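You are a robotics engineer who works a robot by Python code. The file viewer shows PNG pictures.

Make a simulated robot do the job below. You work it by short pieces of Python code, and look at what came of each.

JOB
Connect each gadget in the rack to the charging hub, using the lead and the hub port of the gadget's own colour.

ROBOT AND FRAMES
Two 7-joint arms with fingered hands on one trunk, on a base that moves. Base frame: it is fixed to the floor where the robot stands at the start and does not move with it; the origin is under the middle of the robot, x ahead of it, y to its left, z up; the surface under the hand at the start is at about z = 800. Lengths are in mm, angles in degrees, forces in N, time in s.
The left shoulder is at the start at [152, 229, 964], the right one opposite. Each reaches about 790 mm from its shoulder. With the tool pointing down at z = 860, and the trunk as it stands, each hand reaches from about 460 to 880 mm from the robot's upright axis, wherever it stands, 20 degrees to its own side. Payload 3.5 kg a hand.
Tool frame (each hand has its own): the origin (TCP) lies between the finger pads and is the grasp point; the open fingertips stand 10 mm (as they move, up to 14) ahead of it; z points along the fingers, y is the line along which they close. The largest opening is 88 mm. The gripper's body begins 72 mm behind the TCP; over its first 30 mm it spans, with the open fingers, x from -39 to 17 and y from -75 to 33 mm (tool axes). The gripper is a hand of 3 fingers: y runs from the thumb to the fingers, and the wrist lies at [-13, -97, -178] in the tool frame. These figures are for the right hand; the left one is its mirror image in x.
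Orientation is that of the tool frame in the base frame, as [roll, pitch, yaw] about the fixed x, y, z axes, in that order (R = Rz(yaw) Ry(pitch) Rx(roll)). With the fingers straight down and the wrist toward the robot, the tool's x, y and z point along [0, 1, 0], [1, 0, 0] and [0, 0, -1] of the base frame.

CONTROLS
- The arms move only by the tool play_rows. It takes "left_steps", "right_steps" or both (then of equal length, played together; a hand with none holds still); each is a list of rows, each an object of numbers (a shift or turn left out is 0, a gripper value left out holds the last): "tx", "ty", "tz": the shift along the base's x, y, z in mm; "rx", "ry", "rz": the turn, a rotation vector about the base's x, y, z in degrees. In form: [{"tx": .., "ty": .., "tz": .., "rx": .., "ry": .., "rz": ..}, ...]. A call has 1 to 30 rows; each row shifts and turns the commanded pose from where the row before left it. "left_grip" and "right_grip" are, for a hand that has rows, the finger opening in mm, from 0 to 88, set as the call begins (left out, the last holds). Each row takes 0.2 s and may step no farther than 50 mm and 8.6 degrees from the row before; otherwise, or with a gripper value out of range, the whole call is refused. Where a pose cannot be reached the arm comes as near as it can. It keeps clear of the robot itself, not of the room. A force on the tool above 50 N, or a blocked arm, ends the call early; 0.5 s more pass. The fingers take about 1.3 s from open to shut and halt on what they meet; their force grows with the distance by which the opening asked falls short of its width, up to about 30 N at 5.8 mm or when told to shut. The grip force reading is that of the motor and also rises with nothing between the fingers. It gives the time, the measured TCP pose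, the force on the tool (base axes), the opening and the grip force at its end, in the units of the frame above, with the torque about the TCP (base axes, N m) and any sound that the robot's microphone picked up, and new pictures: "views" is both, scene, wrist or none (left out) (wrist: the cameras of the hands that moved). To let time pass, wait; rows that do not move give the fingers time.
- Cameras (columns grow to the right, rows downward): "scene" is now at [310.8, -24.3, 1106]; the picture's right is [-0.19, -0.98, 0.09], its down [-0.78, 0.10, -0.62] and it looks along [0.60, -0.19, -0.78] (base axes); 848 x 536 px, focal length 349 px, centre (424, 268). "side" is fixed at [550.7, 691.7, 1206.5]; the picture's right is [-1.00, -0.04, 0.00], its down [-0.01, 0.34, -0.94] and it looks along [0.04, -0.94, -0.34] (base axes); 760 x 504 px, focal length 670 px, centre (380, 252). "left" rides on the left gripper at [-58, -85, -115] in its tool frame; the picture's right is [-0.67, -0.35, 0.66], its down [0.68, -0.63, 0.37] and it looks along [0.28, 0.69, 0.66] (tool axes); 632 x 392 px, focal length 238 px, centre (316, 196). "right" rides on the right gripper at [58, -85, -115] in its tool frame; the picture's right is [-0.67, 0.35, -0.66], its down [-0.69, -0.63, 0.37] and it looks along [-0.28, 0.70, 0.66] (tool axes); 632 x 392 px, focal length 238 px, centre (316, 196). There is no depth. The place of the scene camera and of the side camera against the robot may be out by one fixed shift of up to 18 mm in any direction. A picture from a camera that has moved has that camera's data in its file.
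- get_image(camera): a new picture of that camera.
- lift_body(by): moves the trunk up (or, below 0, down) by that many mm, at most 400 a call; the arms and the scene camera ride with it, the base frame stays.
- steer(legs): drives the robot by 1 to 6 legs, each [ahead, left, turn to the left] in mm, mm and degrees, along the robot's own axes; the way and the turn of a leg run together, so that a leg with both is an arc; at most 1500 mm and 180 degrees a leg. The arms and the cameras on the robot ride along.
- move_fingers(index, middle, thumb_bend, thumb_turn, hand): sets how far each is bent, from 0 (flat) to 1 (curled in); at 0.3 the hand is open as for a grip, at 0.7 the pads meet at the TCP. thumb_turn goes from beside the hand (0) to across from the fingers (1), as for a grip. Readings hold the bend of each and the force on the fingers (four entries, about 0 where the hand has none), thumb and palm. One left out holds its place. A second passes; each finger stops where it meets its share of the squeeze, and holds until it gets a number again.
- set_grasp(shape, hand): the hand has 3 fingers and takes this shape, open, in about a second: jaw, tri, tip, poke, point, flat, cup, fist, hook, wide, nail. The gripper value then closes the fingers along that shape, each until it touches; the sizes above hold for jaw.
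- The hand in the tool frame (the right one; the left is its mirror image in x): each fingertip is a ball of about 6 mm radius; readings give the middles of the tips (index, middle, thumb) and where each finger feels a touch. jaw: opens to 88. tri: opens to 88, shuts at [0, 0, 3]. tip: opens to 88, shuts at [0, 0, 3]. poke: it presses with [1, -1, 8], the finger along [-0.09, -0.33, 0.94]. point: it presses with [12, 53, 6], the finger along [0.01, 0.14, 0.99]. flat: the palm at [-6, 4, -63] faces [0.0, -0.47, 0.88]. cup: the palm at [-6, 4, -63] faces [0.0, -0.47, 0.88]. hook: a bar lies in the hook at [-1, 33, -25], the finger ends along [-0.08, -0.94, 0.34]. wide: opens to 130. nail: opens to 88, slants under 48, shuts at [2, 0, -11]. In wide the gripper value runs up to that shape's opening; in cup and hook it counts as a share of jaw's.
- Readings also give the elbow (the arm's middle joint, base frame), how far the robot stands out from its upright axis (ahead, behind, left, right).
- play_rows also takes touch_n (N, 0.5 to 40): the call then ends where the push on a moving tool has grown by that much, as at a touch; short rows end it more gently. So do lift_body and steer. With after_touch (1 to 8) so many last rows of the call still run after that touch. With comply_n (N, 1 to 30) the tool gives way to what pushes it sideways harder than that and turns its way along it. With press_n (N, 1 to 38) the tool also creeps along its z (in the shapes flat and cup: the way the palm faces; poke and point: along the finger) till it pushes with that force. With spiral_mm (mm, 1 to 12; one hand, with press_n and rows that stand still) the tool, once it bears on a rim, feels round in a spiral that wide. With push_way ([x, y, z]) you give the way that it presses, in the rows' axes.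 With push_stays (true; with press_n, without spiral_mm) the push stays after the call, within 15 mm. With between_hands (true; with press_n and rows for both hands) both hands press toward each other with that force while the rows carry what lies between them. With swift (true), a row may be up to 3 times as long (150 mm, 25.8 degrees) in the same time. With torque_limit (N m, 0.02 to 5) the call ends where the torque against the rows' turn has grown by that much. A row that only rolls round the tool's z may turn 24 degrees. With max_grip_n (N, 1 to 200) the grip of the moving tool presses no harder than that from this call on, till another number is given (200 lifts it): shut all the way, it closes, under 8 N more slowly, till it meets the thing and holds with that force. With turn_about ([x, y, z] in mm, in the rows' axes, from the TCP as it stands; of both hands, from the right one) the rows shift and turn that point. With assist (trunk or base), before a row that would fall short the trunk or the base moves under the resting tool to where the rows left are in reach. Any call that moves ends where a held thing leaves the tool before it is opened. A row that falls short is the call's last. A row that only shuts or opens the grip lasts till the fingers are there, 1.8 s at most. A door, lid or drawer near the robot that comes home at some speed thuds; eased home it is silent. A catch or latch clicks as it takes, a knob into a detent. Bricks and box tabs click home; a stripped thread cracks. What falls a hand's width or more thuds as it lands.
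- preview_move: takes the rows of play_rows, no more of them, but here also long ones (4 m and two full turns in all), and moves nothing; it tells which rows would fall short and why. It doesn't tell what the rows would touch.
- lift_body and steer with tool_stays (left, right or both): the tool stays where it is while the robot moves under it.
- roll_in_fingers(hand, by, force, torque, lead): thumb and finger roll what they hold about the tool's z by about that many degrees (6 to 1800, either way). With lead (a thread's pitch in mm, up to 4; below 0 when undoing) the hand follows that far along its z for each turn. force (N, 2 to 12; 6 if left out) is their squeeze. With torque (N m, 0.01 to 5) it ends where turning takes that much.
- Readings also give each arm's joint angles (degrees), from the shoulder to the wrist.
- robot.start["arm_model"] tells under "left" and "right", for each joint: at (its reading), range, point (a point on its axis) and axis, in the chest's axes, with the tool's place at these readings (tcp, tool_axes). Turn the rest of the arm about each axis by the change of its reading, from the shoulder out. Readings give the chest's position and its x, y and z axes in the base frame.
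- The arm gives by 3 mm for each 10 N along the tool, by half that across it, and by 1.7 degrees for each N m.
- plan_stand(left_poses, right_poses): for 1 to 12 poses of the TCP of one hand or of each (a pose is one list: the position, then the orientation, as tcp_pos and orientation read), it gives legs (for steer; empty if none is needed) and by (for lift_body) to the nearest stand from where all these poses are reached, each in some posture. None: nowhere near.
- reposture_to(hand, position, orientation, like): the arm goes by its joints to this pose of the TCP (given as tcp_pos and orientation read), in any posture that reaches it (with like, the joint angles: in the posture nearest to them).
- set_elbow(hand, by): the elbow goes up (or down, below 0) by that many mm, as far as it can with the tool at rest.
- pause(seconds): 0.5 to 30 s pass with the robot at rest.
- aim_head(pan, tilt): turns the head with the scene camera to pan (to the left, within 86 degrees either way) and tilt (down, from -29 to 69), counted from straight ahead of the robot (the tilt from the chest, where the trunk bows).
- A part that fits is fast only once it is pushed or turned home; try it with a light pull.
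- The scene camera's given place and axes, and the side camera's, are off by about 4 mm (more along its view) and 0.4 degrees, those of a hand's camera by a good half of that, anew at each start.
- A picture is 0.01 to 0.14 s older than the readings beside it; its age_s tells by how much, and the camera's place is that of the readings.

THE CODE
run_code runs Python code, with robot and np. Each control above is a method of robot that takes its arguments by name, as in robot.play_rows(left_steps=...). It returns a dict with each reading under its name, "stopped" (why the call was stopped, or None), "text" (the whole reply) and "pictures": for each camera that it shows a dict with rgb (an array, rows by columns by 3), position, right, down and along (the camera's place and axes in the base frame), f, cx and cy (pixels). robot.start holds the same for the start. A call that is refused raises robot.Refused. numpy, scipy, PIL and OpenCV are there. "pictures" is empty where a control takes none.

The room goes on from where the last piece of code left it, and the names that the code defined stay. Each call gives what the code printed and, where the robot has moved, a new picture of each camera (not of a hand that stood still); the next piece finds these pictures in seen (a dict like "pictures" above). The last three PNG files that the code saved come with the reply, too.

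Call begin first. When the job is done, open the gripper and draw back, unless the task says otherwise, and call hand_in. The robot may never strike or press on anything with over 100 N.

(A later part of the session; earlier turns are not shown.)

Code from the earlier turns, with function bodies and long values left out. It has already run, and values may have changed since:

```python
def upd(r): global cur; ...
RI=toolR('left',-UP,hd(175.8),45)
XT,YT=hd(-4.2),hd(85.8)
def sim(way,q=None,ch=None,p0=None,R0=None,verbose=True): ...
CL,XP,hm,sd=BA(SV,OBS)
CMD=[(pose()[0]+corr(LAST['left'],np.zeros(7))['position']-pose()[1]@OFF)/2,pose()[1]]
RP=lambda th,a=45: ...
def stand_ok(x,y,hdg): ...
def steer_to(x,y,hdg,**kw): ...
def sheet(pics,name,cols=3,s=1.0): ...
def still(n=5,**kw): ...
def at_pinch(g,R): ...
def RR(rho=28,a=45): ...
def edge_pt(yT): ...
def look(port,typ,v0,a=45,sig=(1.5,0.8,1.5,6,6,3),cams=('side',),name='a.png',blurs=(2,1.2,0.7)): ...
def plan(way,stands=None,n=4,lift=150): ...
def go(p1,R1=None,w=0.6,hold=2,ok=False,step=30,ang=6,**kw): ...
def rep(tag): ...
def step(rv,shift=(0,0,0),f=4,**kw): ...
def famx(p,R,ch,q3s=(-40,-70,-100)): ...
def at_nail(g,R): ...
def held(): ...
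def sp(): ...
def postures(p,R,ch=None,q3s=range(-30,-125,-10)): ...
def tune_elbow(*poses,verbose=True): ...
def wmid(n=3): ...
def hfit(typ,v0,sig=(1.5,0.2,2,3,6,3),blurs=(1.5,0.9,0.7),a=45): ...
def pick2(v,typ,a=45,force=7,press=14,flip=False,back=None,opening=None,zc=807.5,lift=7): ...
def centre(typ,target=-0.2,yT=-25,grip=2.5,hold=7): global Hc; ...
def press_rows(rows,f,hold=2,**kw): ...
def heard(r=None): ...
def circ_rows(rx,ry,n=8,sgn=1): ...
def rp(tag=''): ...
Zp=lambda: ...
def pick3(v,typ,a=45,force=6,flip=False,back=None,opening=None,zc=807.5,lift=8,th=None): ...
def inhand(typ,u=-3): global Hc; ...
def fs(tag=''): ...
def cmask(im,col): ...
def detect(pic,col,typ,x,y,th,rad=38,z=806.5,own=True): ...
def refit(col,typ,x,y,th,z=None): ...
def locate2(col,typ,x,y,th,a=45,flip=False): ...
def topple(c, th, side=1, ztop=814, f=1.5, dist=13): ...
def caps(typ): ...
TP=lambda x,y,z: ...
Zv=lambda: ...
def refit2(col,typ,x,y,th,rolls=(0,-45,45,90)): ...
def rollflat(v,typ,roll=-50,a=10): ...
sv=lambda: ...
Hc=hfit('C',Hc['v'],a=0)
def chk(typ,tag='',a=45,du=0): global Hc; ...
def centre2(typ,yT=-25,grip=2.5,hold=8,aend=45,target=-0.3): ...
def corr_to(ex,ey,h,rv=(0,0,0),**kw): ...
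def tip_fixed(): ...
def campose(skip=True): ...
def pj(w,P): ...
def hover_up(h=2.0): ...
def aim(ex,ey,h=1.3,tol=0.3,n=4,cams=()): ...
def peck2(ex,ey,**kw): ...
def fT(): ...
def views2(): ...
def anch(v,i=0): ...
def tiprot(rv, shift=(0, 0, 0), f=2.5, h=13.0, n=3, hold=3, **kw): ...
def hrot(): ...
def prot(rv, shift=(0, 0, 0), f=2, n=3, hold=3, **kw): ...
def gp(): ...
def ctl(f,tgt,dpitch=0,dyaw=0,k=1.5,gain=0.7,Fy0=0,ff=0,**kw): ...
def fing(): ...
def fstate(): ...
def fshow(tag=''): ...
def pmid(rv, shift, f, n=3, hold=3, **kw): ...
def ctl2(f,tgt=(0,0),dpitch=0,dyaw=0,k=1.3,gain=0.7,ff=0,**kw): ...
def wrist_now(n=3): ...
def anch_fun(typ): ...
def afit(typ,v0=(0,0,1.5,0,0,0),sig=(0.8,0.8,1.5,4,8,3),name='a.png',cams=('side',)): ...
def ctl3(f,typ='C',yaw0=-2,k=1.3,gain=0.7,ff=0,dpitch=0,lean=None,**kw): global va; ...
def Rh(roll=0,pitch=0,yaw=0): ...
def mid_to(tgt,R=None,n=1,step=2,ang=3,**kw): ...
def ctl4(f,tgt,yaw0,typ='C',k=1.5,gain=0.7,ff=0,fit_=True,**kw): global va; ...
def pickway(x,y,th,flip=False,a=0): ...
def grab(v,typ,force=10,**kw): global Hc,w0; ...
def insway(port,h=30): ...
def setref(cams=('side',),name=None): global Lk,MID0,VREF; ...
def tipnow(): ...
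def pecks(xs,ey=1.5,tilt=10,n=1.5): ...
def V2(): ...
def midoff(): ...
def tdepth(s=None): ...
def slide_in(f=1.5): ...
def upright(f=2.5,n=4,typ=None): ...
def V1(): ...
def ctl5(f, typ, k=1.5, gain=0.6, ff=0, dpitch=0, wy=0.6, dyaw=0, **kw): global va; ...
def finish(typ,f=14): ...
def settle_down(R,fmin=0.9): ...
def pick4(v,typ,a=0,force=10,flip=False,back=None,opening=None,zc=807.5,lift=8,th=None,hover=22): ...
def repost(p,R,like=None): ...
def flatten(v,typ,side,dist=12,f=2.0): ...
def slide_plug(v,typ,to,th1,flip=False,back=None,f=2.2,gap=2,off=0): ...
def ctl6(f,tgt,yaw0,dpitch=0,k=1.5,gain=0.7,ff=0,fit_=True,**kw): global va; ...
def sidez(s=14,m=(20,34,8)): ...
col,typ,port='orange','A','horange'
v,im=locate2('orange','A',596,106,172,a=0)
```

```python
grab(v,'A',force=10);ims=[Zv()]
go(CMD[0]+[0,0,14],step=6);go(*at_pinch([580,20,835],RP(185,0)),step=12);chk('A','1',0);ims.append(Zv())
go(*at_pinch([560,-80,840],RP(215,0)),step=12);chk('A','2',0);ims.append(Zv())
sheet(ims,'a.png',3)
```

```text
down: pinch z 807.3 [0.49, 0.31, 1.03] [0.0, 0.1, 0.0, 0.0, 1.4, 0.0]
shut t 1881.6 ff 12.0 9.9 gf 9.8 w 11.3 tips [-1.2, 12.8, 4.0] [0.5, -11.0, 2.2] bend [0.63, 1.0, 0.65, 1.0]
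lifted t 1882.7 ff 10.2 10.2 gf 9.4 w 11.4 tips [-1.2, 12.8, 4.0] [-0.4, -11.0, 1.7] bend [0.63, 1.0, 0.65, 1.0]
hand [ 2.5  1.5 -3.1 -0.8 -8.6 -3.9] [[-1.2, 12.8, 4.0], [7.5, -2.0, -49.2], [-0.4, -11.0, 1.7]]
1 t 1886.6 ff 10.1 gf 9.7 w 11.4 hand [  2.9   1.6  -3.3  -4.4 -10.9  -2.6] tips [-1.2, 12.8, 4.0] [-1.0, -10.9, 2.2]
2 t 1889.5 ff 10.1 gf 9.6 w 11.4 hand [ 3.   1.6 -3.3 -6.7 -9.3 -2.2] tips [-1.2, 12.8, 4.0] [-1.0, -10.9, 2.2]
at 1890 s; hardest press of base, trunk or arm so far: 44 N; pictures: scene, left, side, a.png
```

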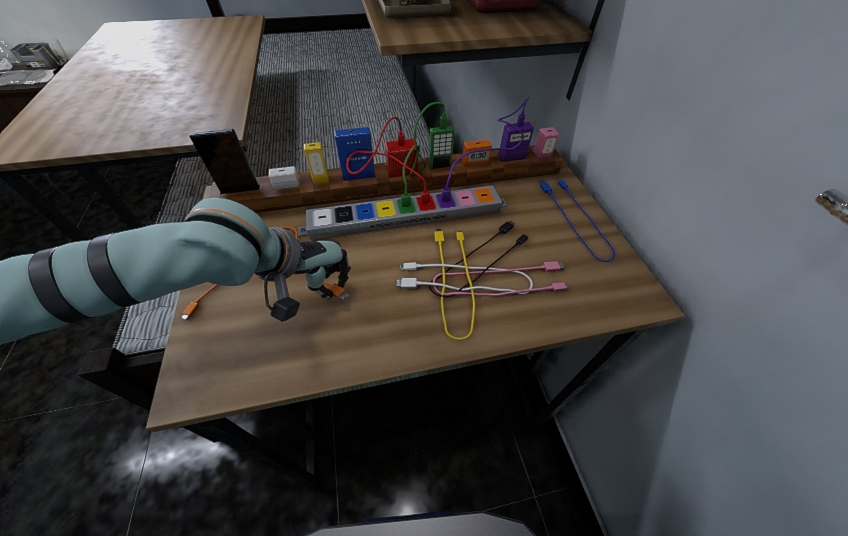

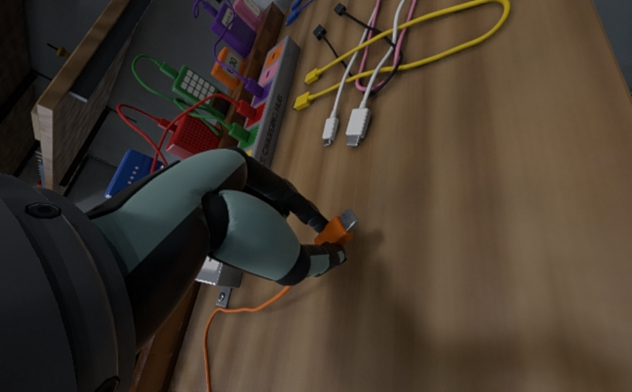

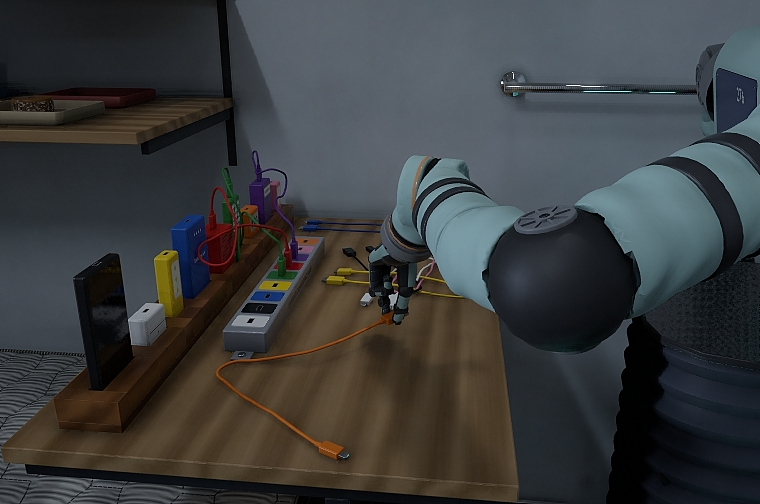

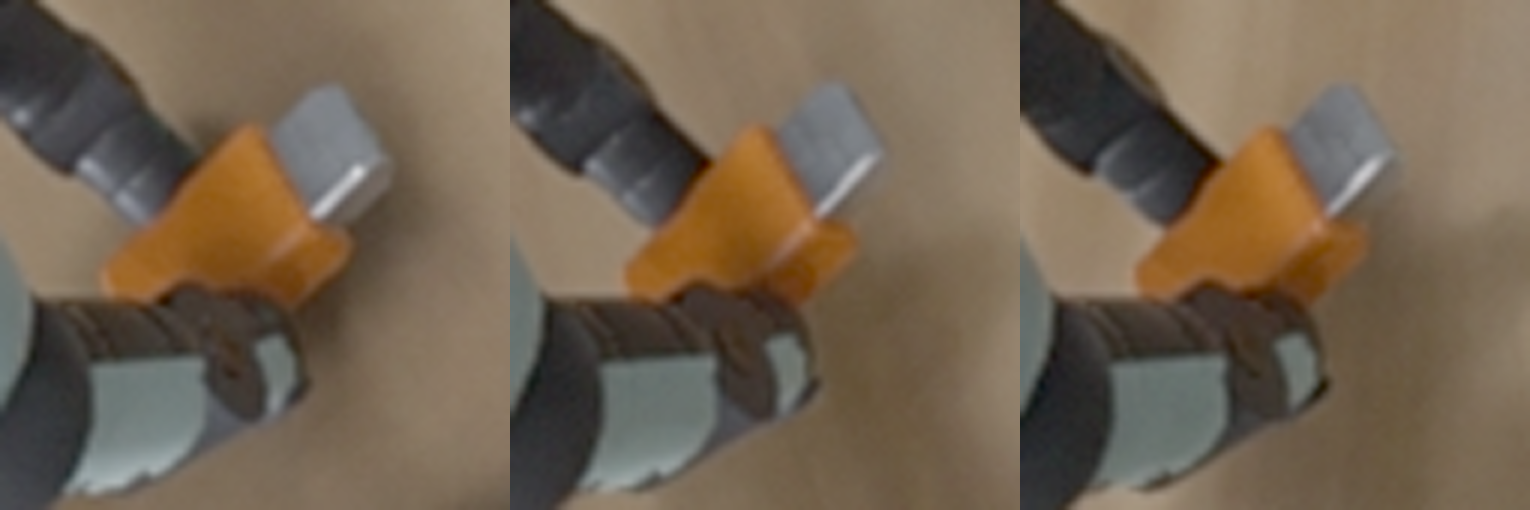

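```python
go(*at_pinch([580,-170,870],RP(240,0)),step=15);go(*at_pinch([610,-250,885],RP(255,0)),step=15);chk('A','3',0)
print(cur['left_joint angles'])
R0,uc=RR(28,0)
print(sim([at_pinch([660,-160,860],RP(260,0)),at_pinch(edge_pt(-95)+uc*20,R0),at_pinch(edge_pt(-95)+uc*5,RR(28,45)[0])]))
```

```text
3 t 1893.2 ff 9.6 gf 10.0 w 9.1 hand [ 2.5  1.6 -3.9 -5.9 -9.7 -2.1] tips [-1.7, 12.1, 5.0] [-1.1, -12.7, 2.3]
[83.8, 19.1, -64.5, 79.9, 68.9, -99.2, 103.0]
   [ 660. -160.  863.] q [ 77.  31. -64.  84.  66. -93.  99.] err 0.0 elb [ 478.  143. 1041.] (33.4, 'hub', 'h12')
   [ 694.7 -146.3  850.6] q [ 71.  31. -71.  89.  29. -92. 119.] err 0.0 elb [ 465.  156. 1006.] (30.3, 'hub', 'h12')
   [ 702.2 -144.7  836.6] q [ 56.  42. -63.  85. -18. -28. 139.] err 0.2 elb [430. 238. 969.] (8.4, 'hub', 'h10')
(array([ 56. ,  41.8, -63. ,  85. , -18.5, -28.1, 139.3]), np.float64(0.24587007778250386), (8.4, 'hub', 'h10'))
at 1893 s; hardest press of base, trunk or arm so far: 44 N; pictures: scene, left, side
```

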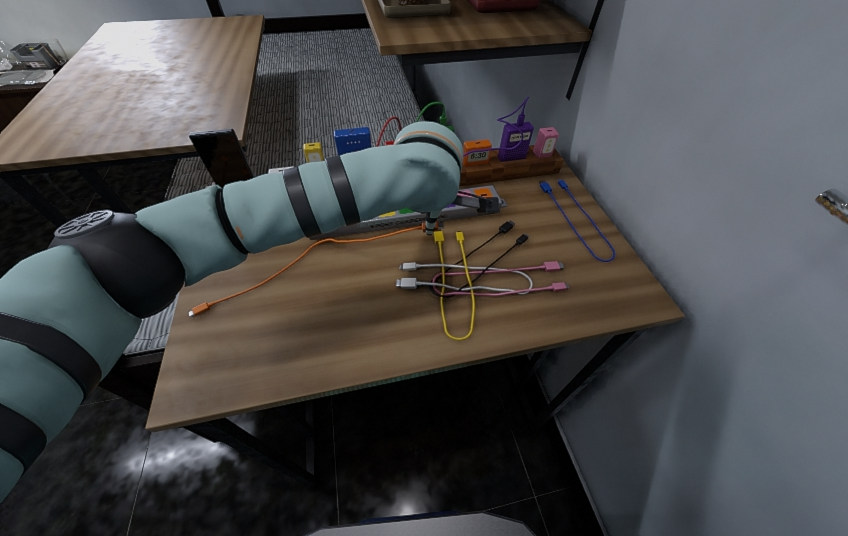

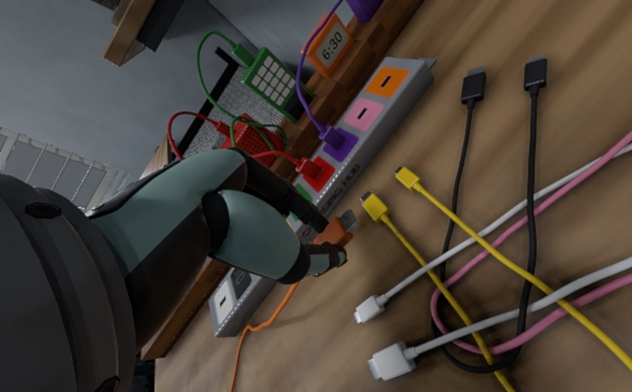

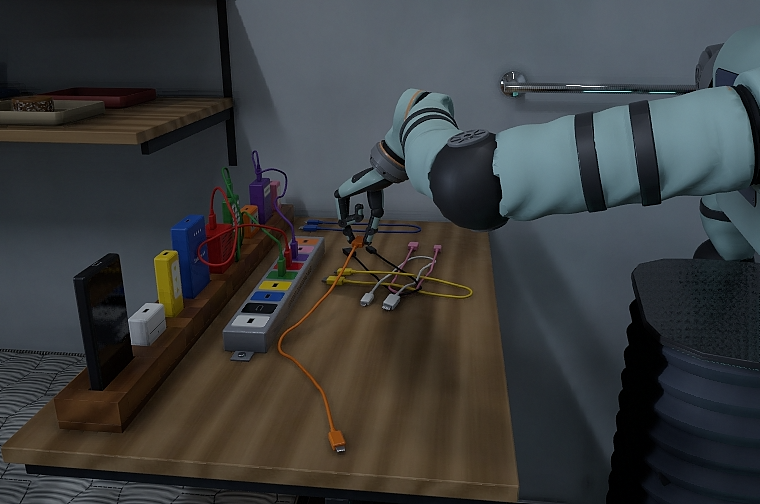

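```python
print([j['range'] for j in robot.start['arm_model']['left']['joints']] if 'joints' in robot.start['arm_model']['left'] else robot.start['arm_model']['left'].keys())
steer_to(60,-120,-20,tool_stays='left')
go(*at_pinch([615,-330,885],RP(255,0)),step=12);chk('A','4',0)
print(sim([at_pinch([660,-130,860],RP(260,0)),at_pinch(edge_pt(-60)+uc*20,R0),at_pinch(edge_pt(-60)+uc*5,RR(28,45)[0])]))
```

```text
dict_keys(['at', 'range', 'point', 'axis', 'slides', 'tcp', 'tool_axes'])
steer None [61.9, -117.7, -20.0] [597.0, 256.0, 398.0, 370.0]
4 t 1898.3 ff 10.0 gf 10.0 w 9.9 hand [ 2.8  1.7 -3.4 -5.2 -9.5 -0.9] tips [-1.7, 12.1, 5.0] [-2.0, -11.2, 2.8]
   [ 660. -130.  863.] q [ 66.  57. -59. 106.  68. -93. 103.] err 0.0 elb [ 494.  177. 1052.] (34.2, 'hub', 'h12')
   [ 697.2 -111.4  850.6] q [ 57.  55. -63. 109.  28. -93. 120.] err 0.0 elb [ 474.  191. 1010.] (30.3, 'hub', 'h12')
   [ 704.8 -109.8  836.6] q [ 36.  61. -48.  98. -27. -23. 145.] err 0.2 elb [416. 258. 982.] (8.4, 'hub', 'h10')
(array([ 36.4,  61.3, -48.3,  98.2, -27.4, -23.1, 145.5]), np.float64(0.15467923327702082), (8.4, 'hub', 'h10'))
at 1898 s; hardest press of base, trunk or arm so far: 44 N; pictures: scene, right, left, side
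```

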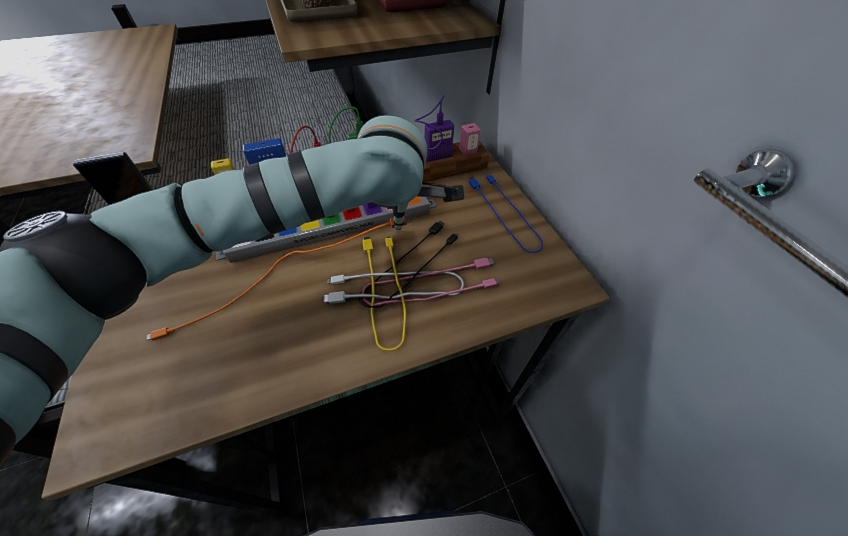

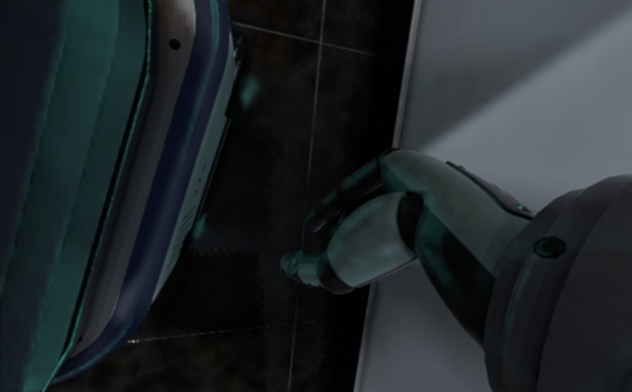

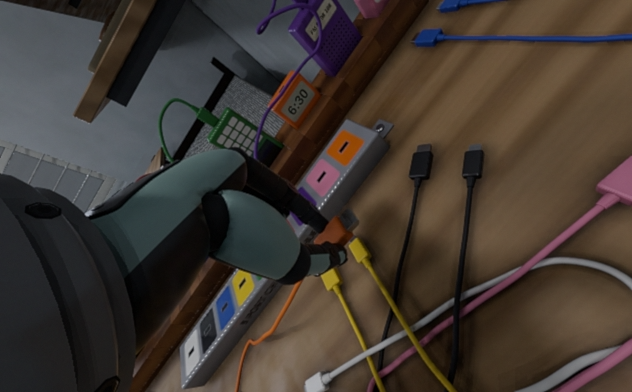

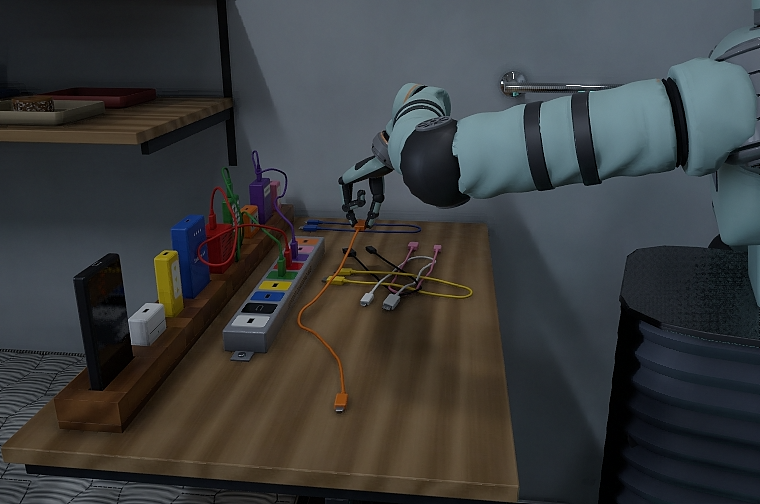

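```python
print(robot.start['arm_model']['left']['range'])
print(sim([at_pinch([660,-180,865],RP(260,0)),at_pinch(edge_pt(-115)+uc*20,R0),at_pinch(edge_pt(-115)+uc*5,RR(28,45)[0])]))
go(*at_pinch([650,-250,880],RP(258,0)),step=12)
go(*at_pinch([665,-180,865],RP(260,0)),step=12);chk('A','5',0)
```

```text
[[-66.0, 170.0], [-23.0, 147.0], [-147.0, 147.0], [2.0, 144.0], [-164.0, 164.0], [-164.0, 164.0], [-172.0, 172.0]]
   [ 660. -180.  868.] q [ 71.  48. -61. 100.  69. -97. 105.] err 0.0 elb [ 506.  130. 1047.] (37.8, 'hub', 'h12')
   [ 693.2 -166.2  850.6] q [ 63.  47. -67. 103.  31. -98. 123.] err 0.0 elb [ 489.  140. 1007.] (30.3, 'hub', 'h12')
   [ 700.8 -164.6  836.6] q [ 46.  57. -59.  97. -23. -32. 148.] err 0.2 elb [445. 222. 985.] (8.4, 'hub', 'h10')
(array([ 46.1,  57. , -58.7,  97. , -22.5, -32.1, 148.2]), np.float64(0.24192131393974828), (8.4, 'hub', 'h10'))
5 t 1902.6 ff 9.6 gf 9.9 w 8.9 hand [  3.3   1.7  -4.   -3.5 -13.4  -0. ] tips [-1.7, 12.1, 5.0] [-0.8, -11.6, 3.0]
at 1903 s; hardest press of base, trunk or arm so far: 44 N; pictures: scene, left, side
```

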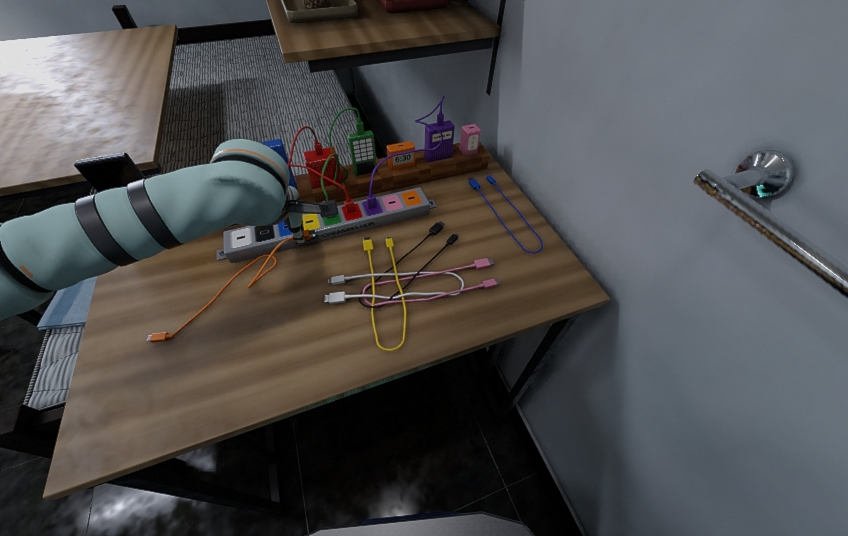

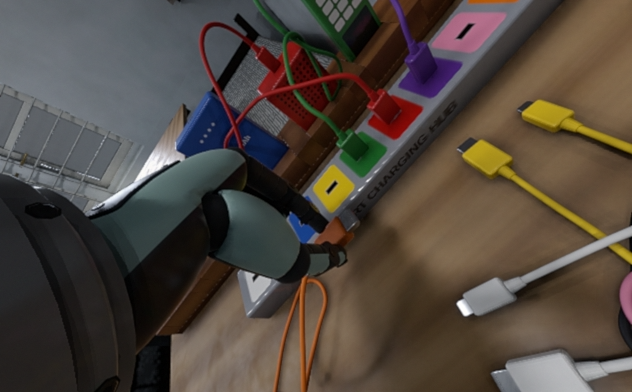

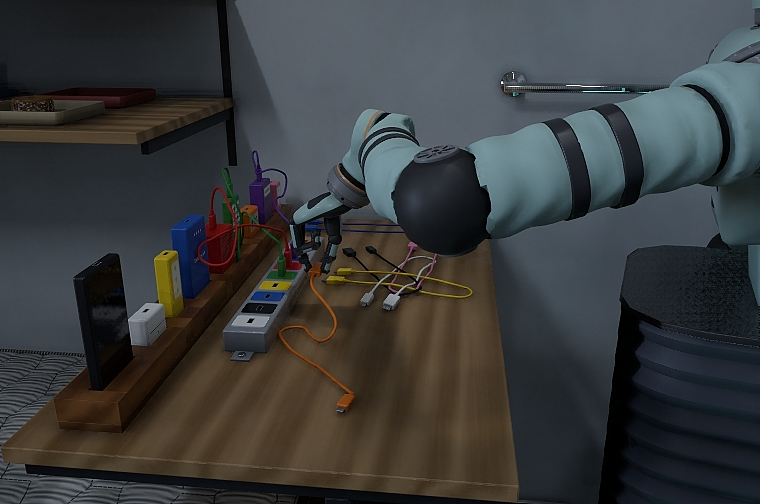

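```python
ims=centre2('A',yT=-100)
sheet(ims,'a.png',3)
```

```text
over t 1904.6 ff 9.9 gf 10.2 w 9.0 hand [  4.5   1.8  -3.6  -7.8 -13.4  -1.3] tips [-0.2, 11.9, 3.1] [-0.8, -11.6, 3.0]
contact at 0.6
loose t 1909.0 ff 3.3 gf 3.0 w 9.9 hand [ 2.8  1.9 -4.  -7.1 -5.2 -1.4] tips [0.5, 14.6, 4.8] [0.1, -12.0, 3.1]
a 11 F 1.9 t 1910.6 ff 3.7 gf 2.7 w 9.3 hand [ 1.3  1.8 -3.9 -4.7 -1.5  0.7] tips [0.5, 14.6, 4.8] [0.1, -12.0, 3.1]
a 22 F 0.8 t 1911.8 ff 3.8 gf 2.3 w 9.3 hand [ 1.9  1.8 -3.  -6.2 -4.  -2.6] tips [0.5, 14.6, 4.8] [0.1, -12.0, 3.1]
a 33 F 2.8 t 1913.2 ff 3.1 gf 2.2 w 8.8 hand [ 2.3  1.7 -1.9 -6.5 -2.2 -1.1] tips [0.3, 12.5, 4.4] [-0.5, -11.9, 3.5]
a 45 F 2.9 t 1914.5 ff 3.9 gf 2.6 w 10.5 hand [ 1.4  1.7 -0.4 -5.9 -1.1 -2.1] tips [0.3, 12.5, 4.4] [-0.3, -12.4, 1.6]
at 1915 s; hardest press of base, trunk or arm so far: 44 N; pictures: scene, left, side, a.png
```

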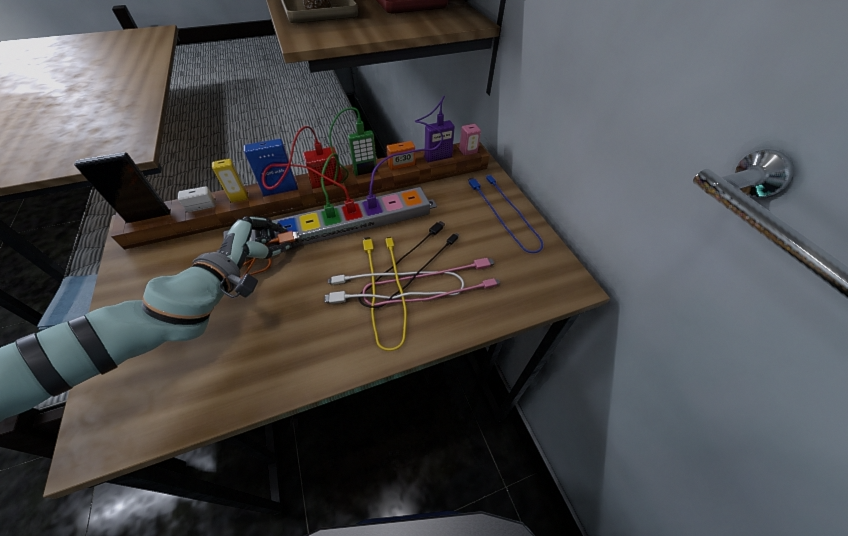

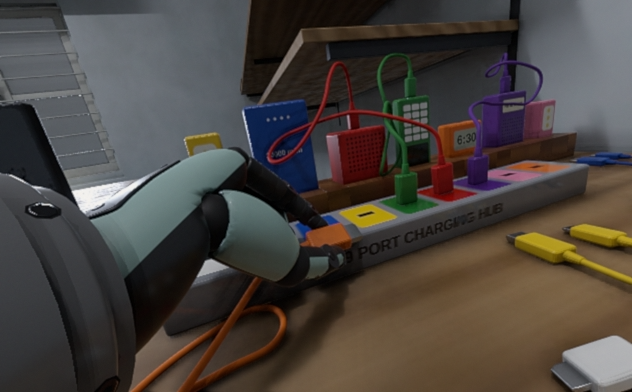

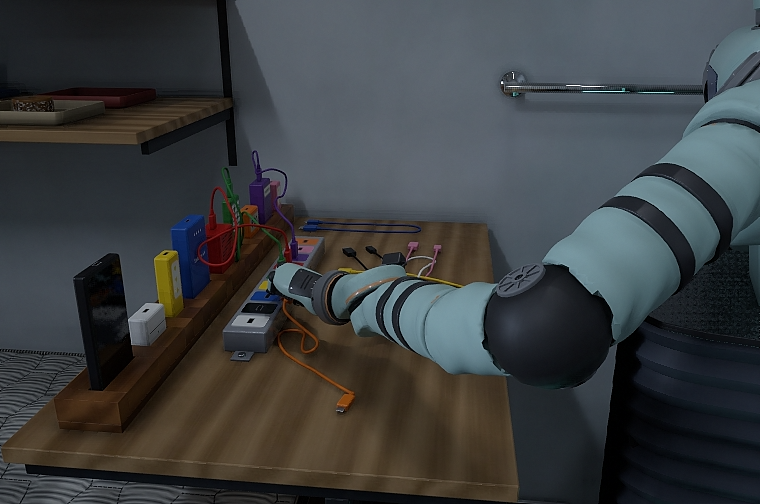

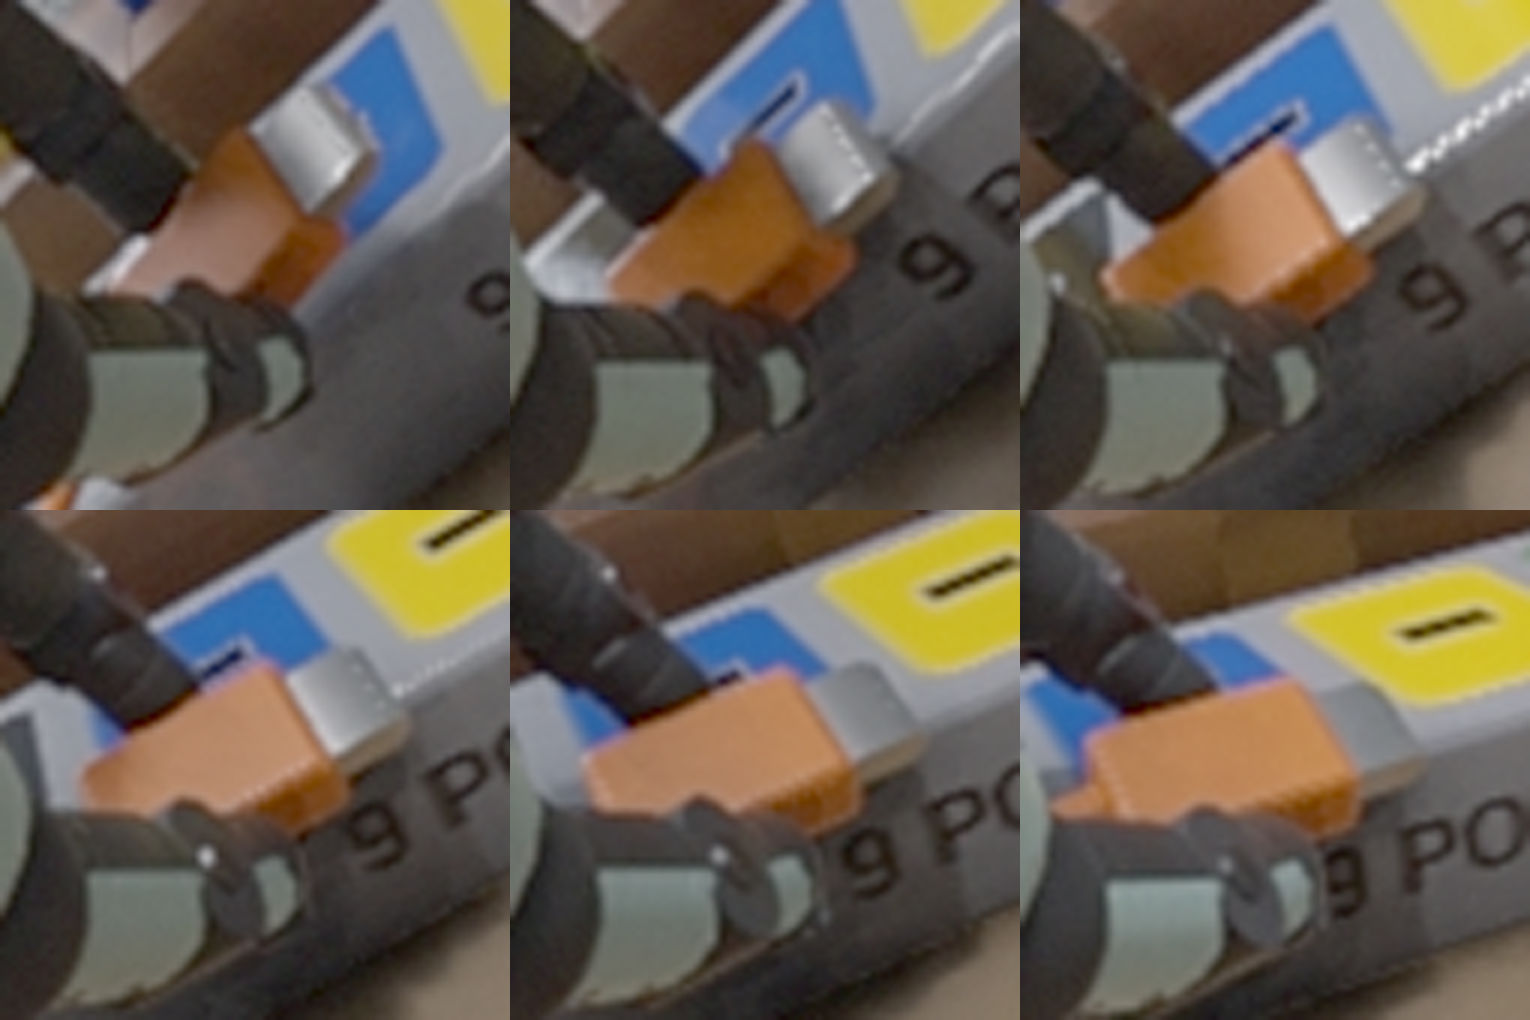

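```python
def after_centre(typ,yT=-25):
    still(6,left_grip=0,max_grip_n=8);go(CMD[0]+RR(28)[1]*14,step=3);chk(typ,'up')
    y=edge_pt(yT)[1]
    go(*at_pinch([650,y-30,900],RP(-100,45)));chk(typ,'high')
after_centre('A',-100)
go(*at_pinch([630,-230,925],RI));chk('A','RI')
plan(insway('horange'),stands=['here']+[(x,y,h) for x in (70,100,130) for y in (-100,-130,-160) for h in (-20,-30,-40)],n=8)
```

```text
up t 1917.3 ff 8.3 gf 7.2 w 11.8 hand [ 1.4  1.8 -0.7 -7.1 -6.1 -1.3] tips [0.3, 12.5, 4.4] [-1.3, -12.2, 1.9]
elbow 989.1 -> 1046.2 
high t 1919.7 ff 8.3 gf 8.6 w 10.4 hand [  1.7   1.8  -1.9   1.9 -11.5  -0.6] tips [0.3, 12.5, 4.4] [1.0, -11.9, 2.6]
RI t 1925.2 ff 8.6 gf 7.5 w 11.0 hand [  2.4   1.8  -1.9   7.4 -10.5   2.8] tips [0.3, 12.5, 4.4] [-1.2, -11.6, 1.3]
   (68, (100, -100, -40), array([ 76.,  50., -75.,  90.,  40., -54.,  29.]), array([ 75.,  51., -74.,  84.,  53., -43.,  29.]))
   (68, (130, -100, -40), array([ 75.,  50., -75.,  96.,  39., -60.,  34.]), array([ 73.,  51., -72.,  90.,  49., -49.,  36.]))
   (67, (70, -100, -40), array([ 76.,  50., -75.,  84.,  41., -48.,  22.]), array([ 78.,  51., -77.,  77.,  59., -37.,  21.]))
   (67, (100, -130, -40), array([ 74.,  56., -75.,  96.,  38., -54.,  30.]), array([ 73.,  57., -74.,  90.,  51., -42.,  31.]))
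   (66, (70, -130, -40), array([ 74.,  56., -75.,  90.,  40., -48.,  24.]), array([ 76.,  56., -77.,  83.,  56., -36.,  23.]))
   (65, (70, -160, -40), array([ 72.,  61., -75.,  96.,  38., -47.,  26.]), array([ 74.,  61., -77.,  89.,  55., -35.,  25.]))
   (65, (100, -160, -30), array([ 77.,  45., -75.,  90.,  40., -50.,  22.]), array([ 78.,  46., -76.,  83.,  56., -40.,  21.]))
   (65, (130, -160, -30), array([ 76.,  45., -75.,  96.,  39., -56.,  27.]), array([ 75.,  46., -74.,  90.,  52., -46.,  28.]))
at 1925 s; hardest press of base, trunk or arm so far: 44 N; pictures: scene, left, side
```

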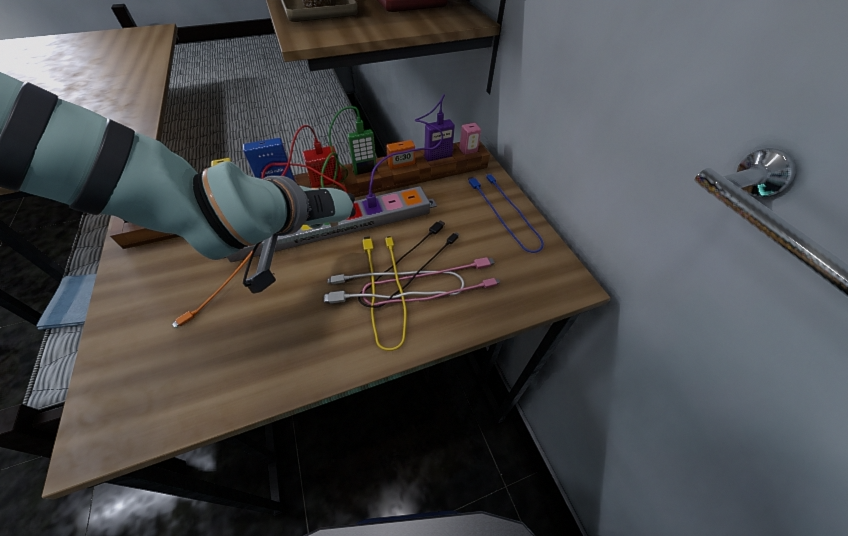

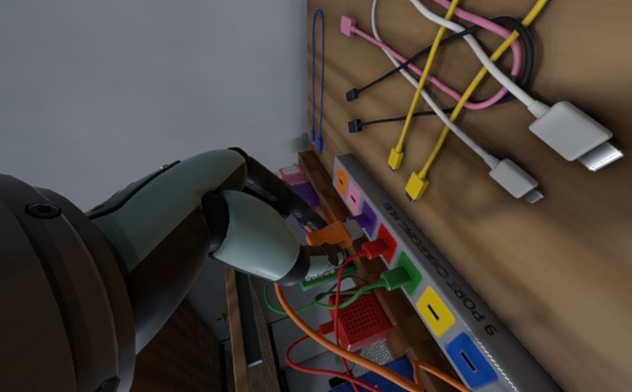

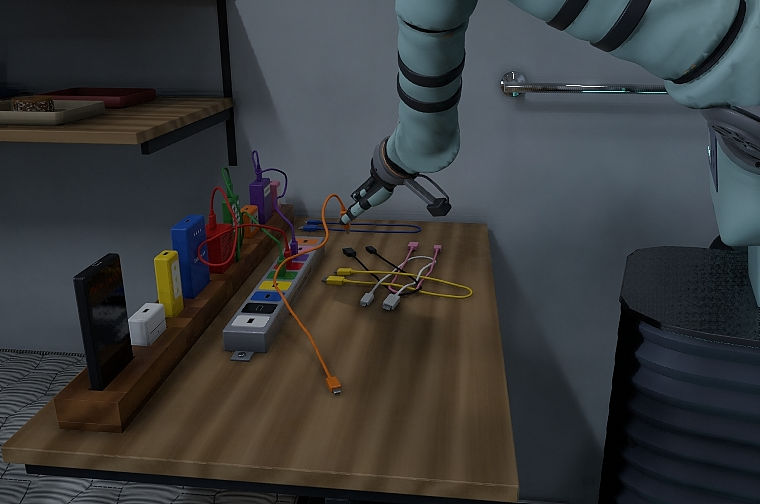

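```python
go(*at_pinch([630,-370,925],RI),step=15);chk('A','mid')
steer_to(105,-125,-35,tool_stays='left')
tune_elbow(at_pinch(XP[port]+[0,0,30],RI),tuple(CMD))
go(*at_pinch([670,-400,905],RI),step=12)
go(*at_pinch(XP[port]+[0,0,48],RI),step=10);chk('A','hover')
Lk=look(port,typ,Hc['v'],sig=(1.5,0.3,1.5,5,6,3),cams=('side',));fshow()
```

```text
mid t 1928.7 ff 7.7 gf 8.2 w 11.1 hand [  2.4   1.5  -1.9   3.8 -11.4   1.5] tips [0.3, 12.5, 4.4] [-0.3, -11.9, 2.0]
steer None [103.1, -125.6, -35.4] [585.0, 260.0, 359.0, 370.0]
elbow: q3 -80 score 58 dz -167 [ 86  55 -80 117  48 -74  46] 1118
hover t 1937.8 ff 8.0 gf 8.1 w 12.4 hand [  1.9   1.4  -0.6  -0.4 -10.6   1.6] tips [0.3, 12.5, 4.4] [-0.4, -11.6, 2.5]
cam fix [ 0.6 -1.9  0.2] 2 rms 0.02
hand [  1.8   1.4  -0.6  -0.8 -10.8   1.6] shift [-0.1  0.  -0.1] | tip-port (x,y,z) [-3.05, -2.99, 26.24] tilt [-0.7 11.1  1. ] tool-cmd [ 0.6 -1.3  0.4]
 mid [-0.2 -0.6 49.1] line y5 r2 gz 49.5 F [ 0.2 -0.3  0.1] hand [-0.  0. -0.] ff 8.0
at 1938 s; hardest press of base, trunk or arm so far: 44 N; pictures: scene, right, left, side, a.png
```

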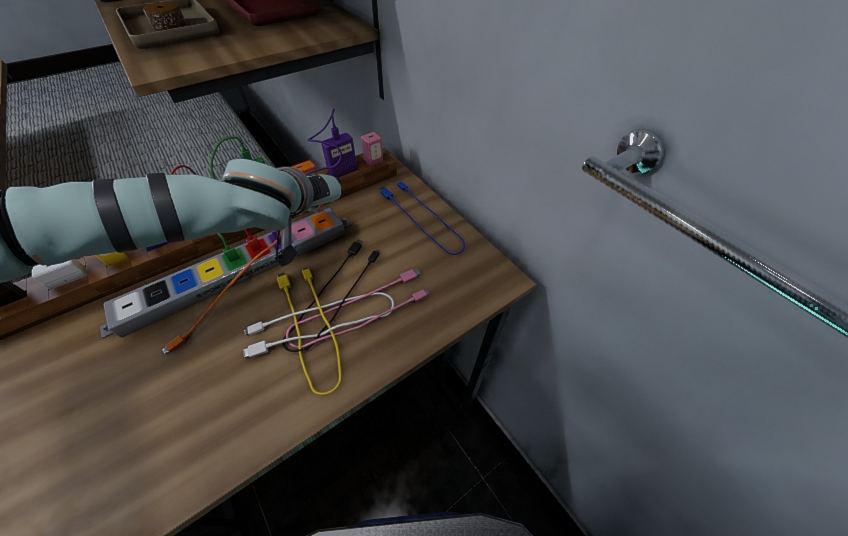

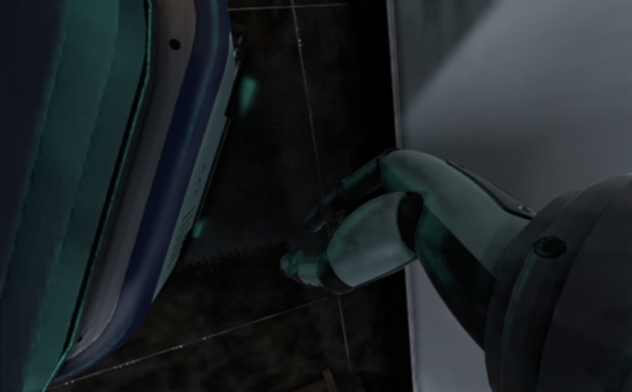

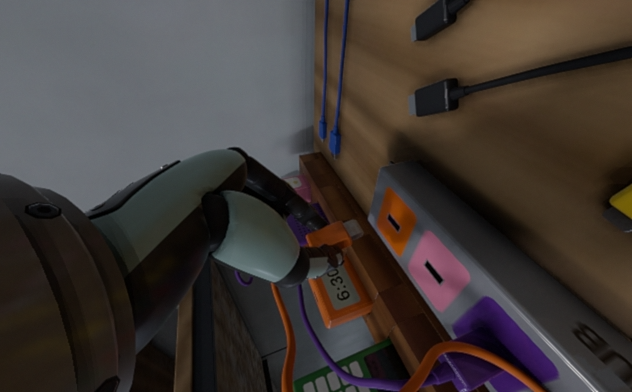

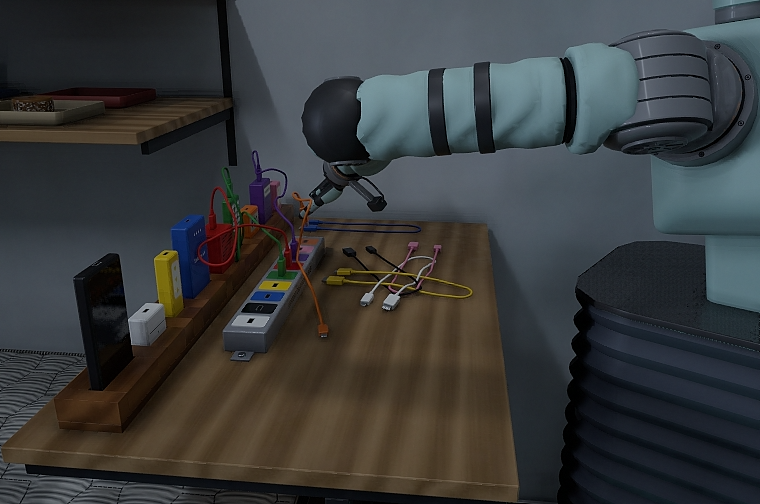

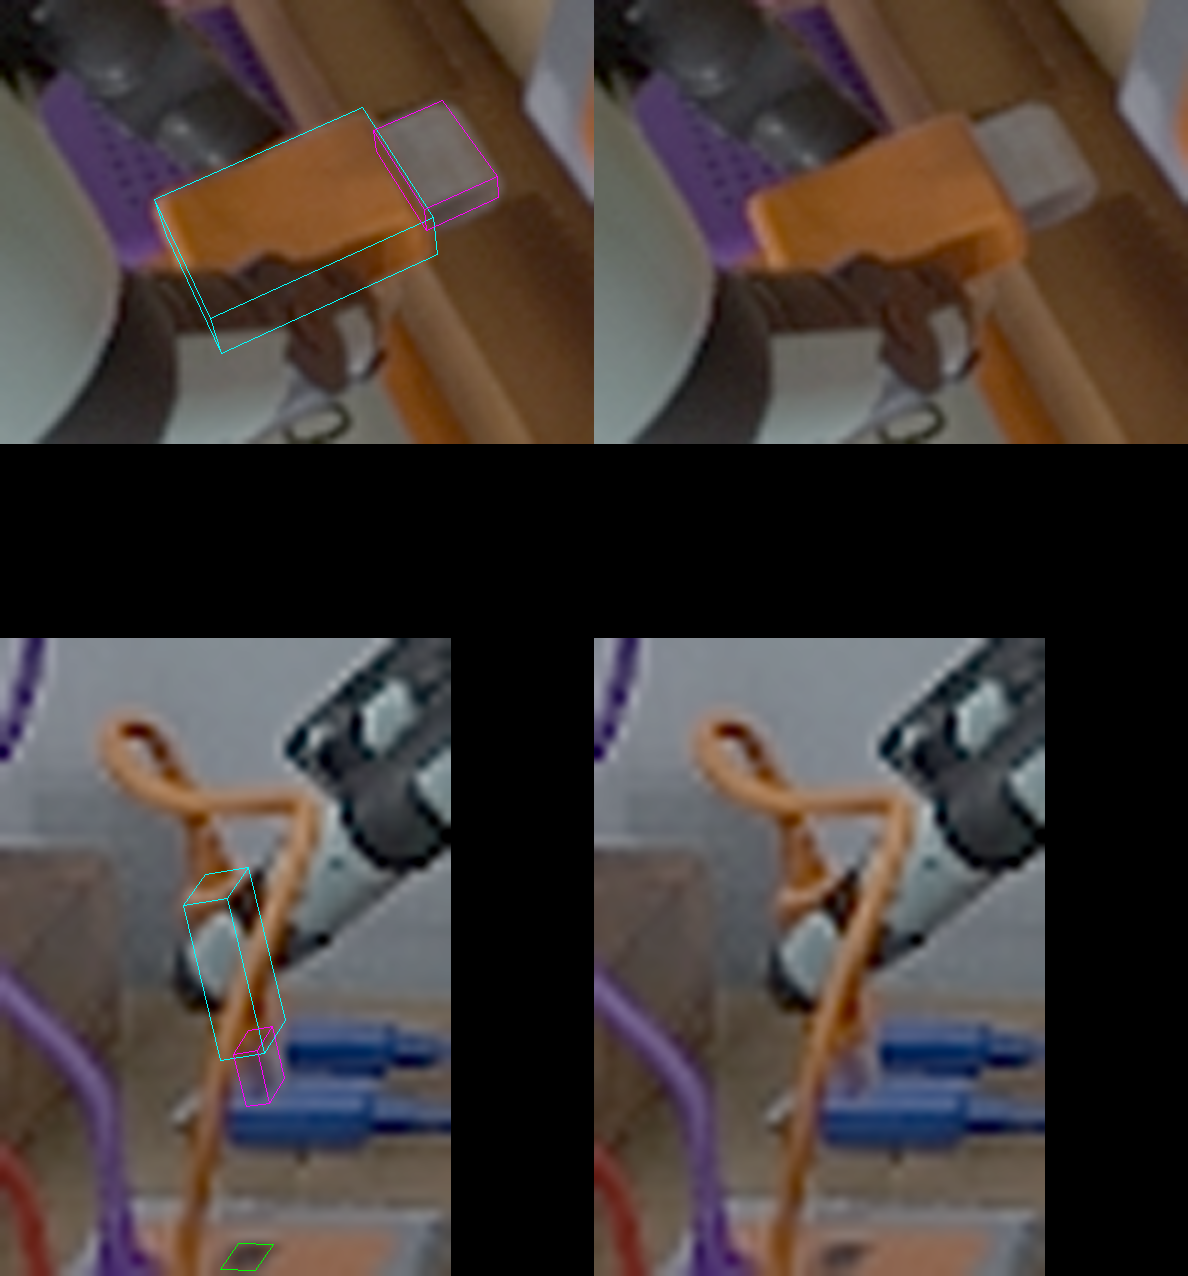

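```python
corr_to(0,0,9,rv=-YT*8);Lk=look(port,typ,Lk['v'],sig=(1.5,0.3,1.5,5,6,3),cams=('side',),name='b.png');setref();fshow()
corr_to(0,1.5,4.5,rv=XT*10);ims=[]
ok=pecks([0.6,1.2,0.0,1.8,-0.6]);print(ok)
sheet(ims,'a.png',3)
```

```text
cam fix [-0.2  0.1  0.2] 2 rms 0.07
hand [  2.4   1.4  -1.1   3.  -11.2   3.4] shift [-0.1  0.  -0.2] | tip-port (x,y,z) [0.12, 0.57, 7.84] tilt [-3.1  3.6 -3.1] tool-cmd [ 0.4 -0.1 -0.3]
ref e [-0.07, 0.87, 7.99] tilt [-3.5  3.6 -5.3] hand [  2.3   1.   -0.7   5.1 -11.2   3.9]
 mid [-0.1  3.4 31. ] line y4 r-0 gz 31.1 F [-0.4  0.1  0.3] hand [ 0. -8. -0.] ff 7.9  
peck 0.6 air [0.6 1.1 2.9] down [-0.3  0.6 -1.9] corner -2.9 F [-0.   0.2  1.9]
True
at 1946 s; hardest press of base, trunk or arm so far: 44 N; pictures: scene, left, side, b.png, a.png
```

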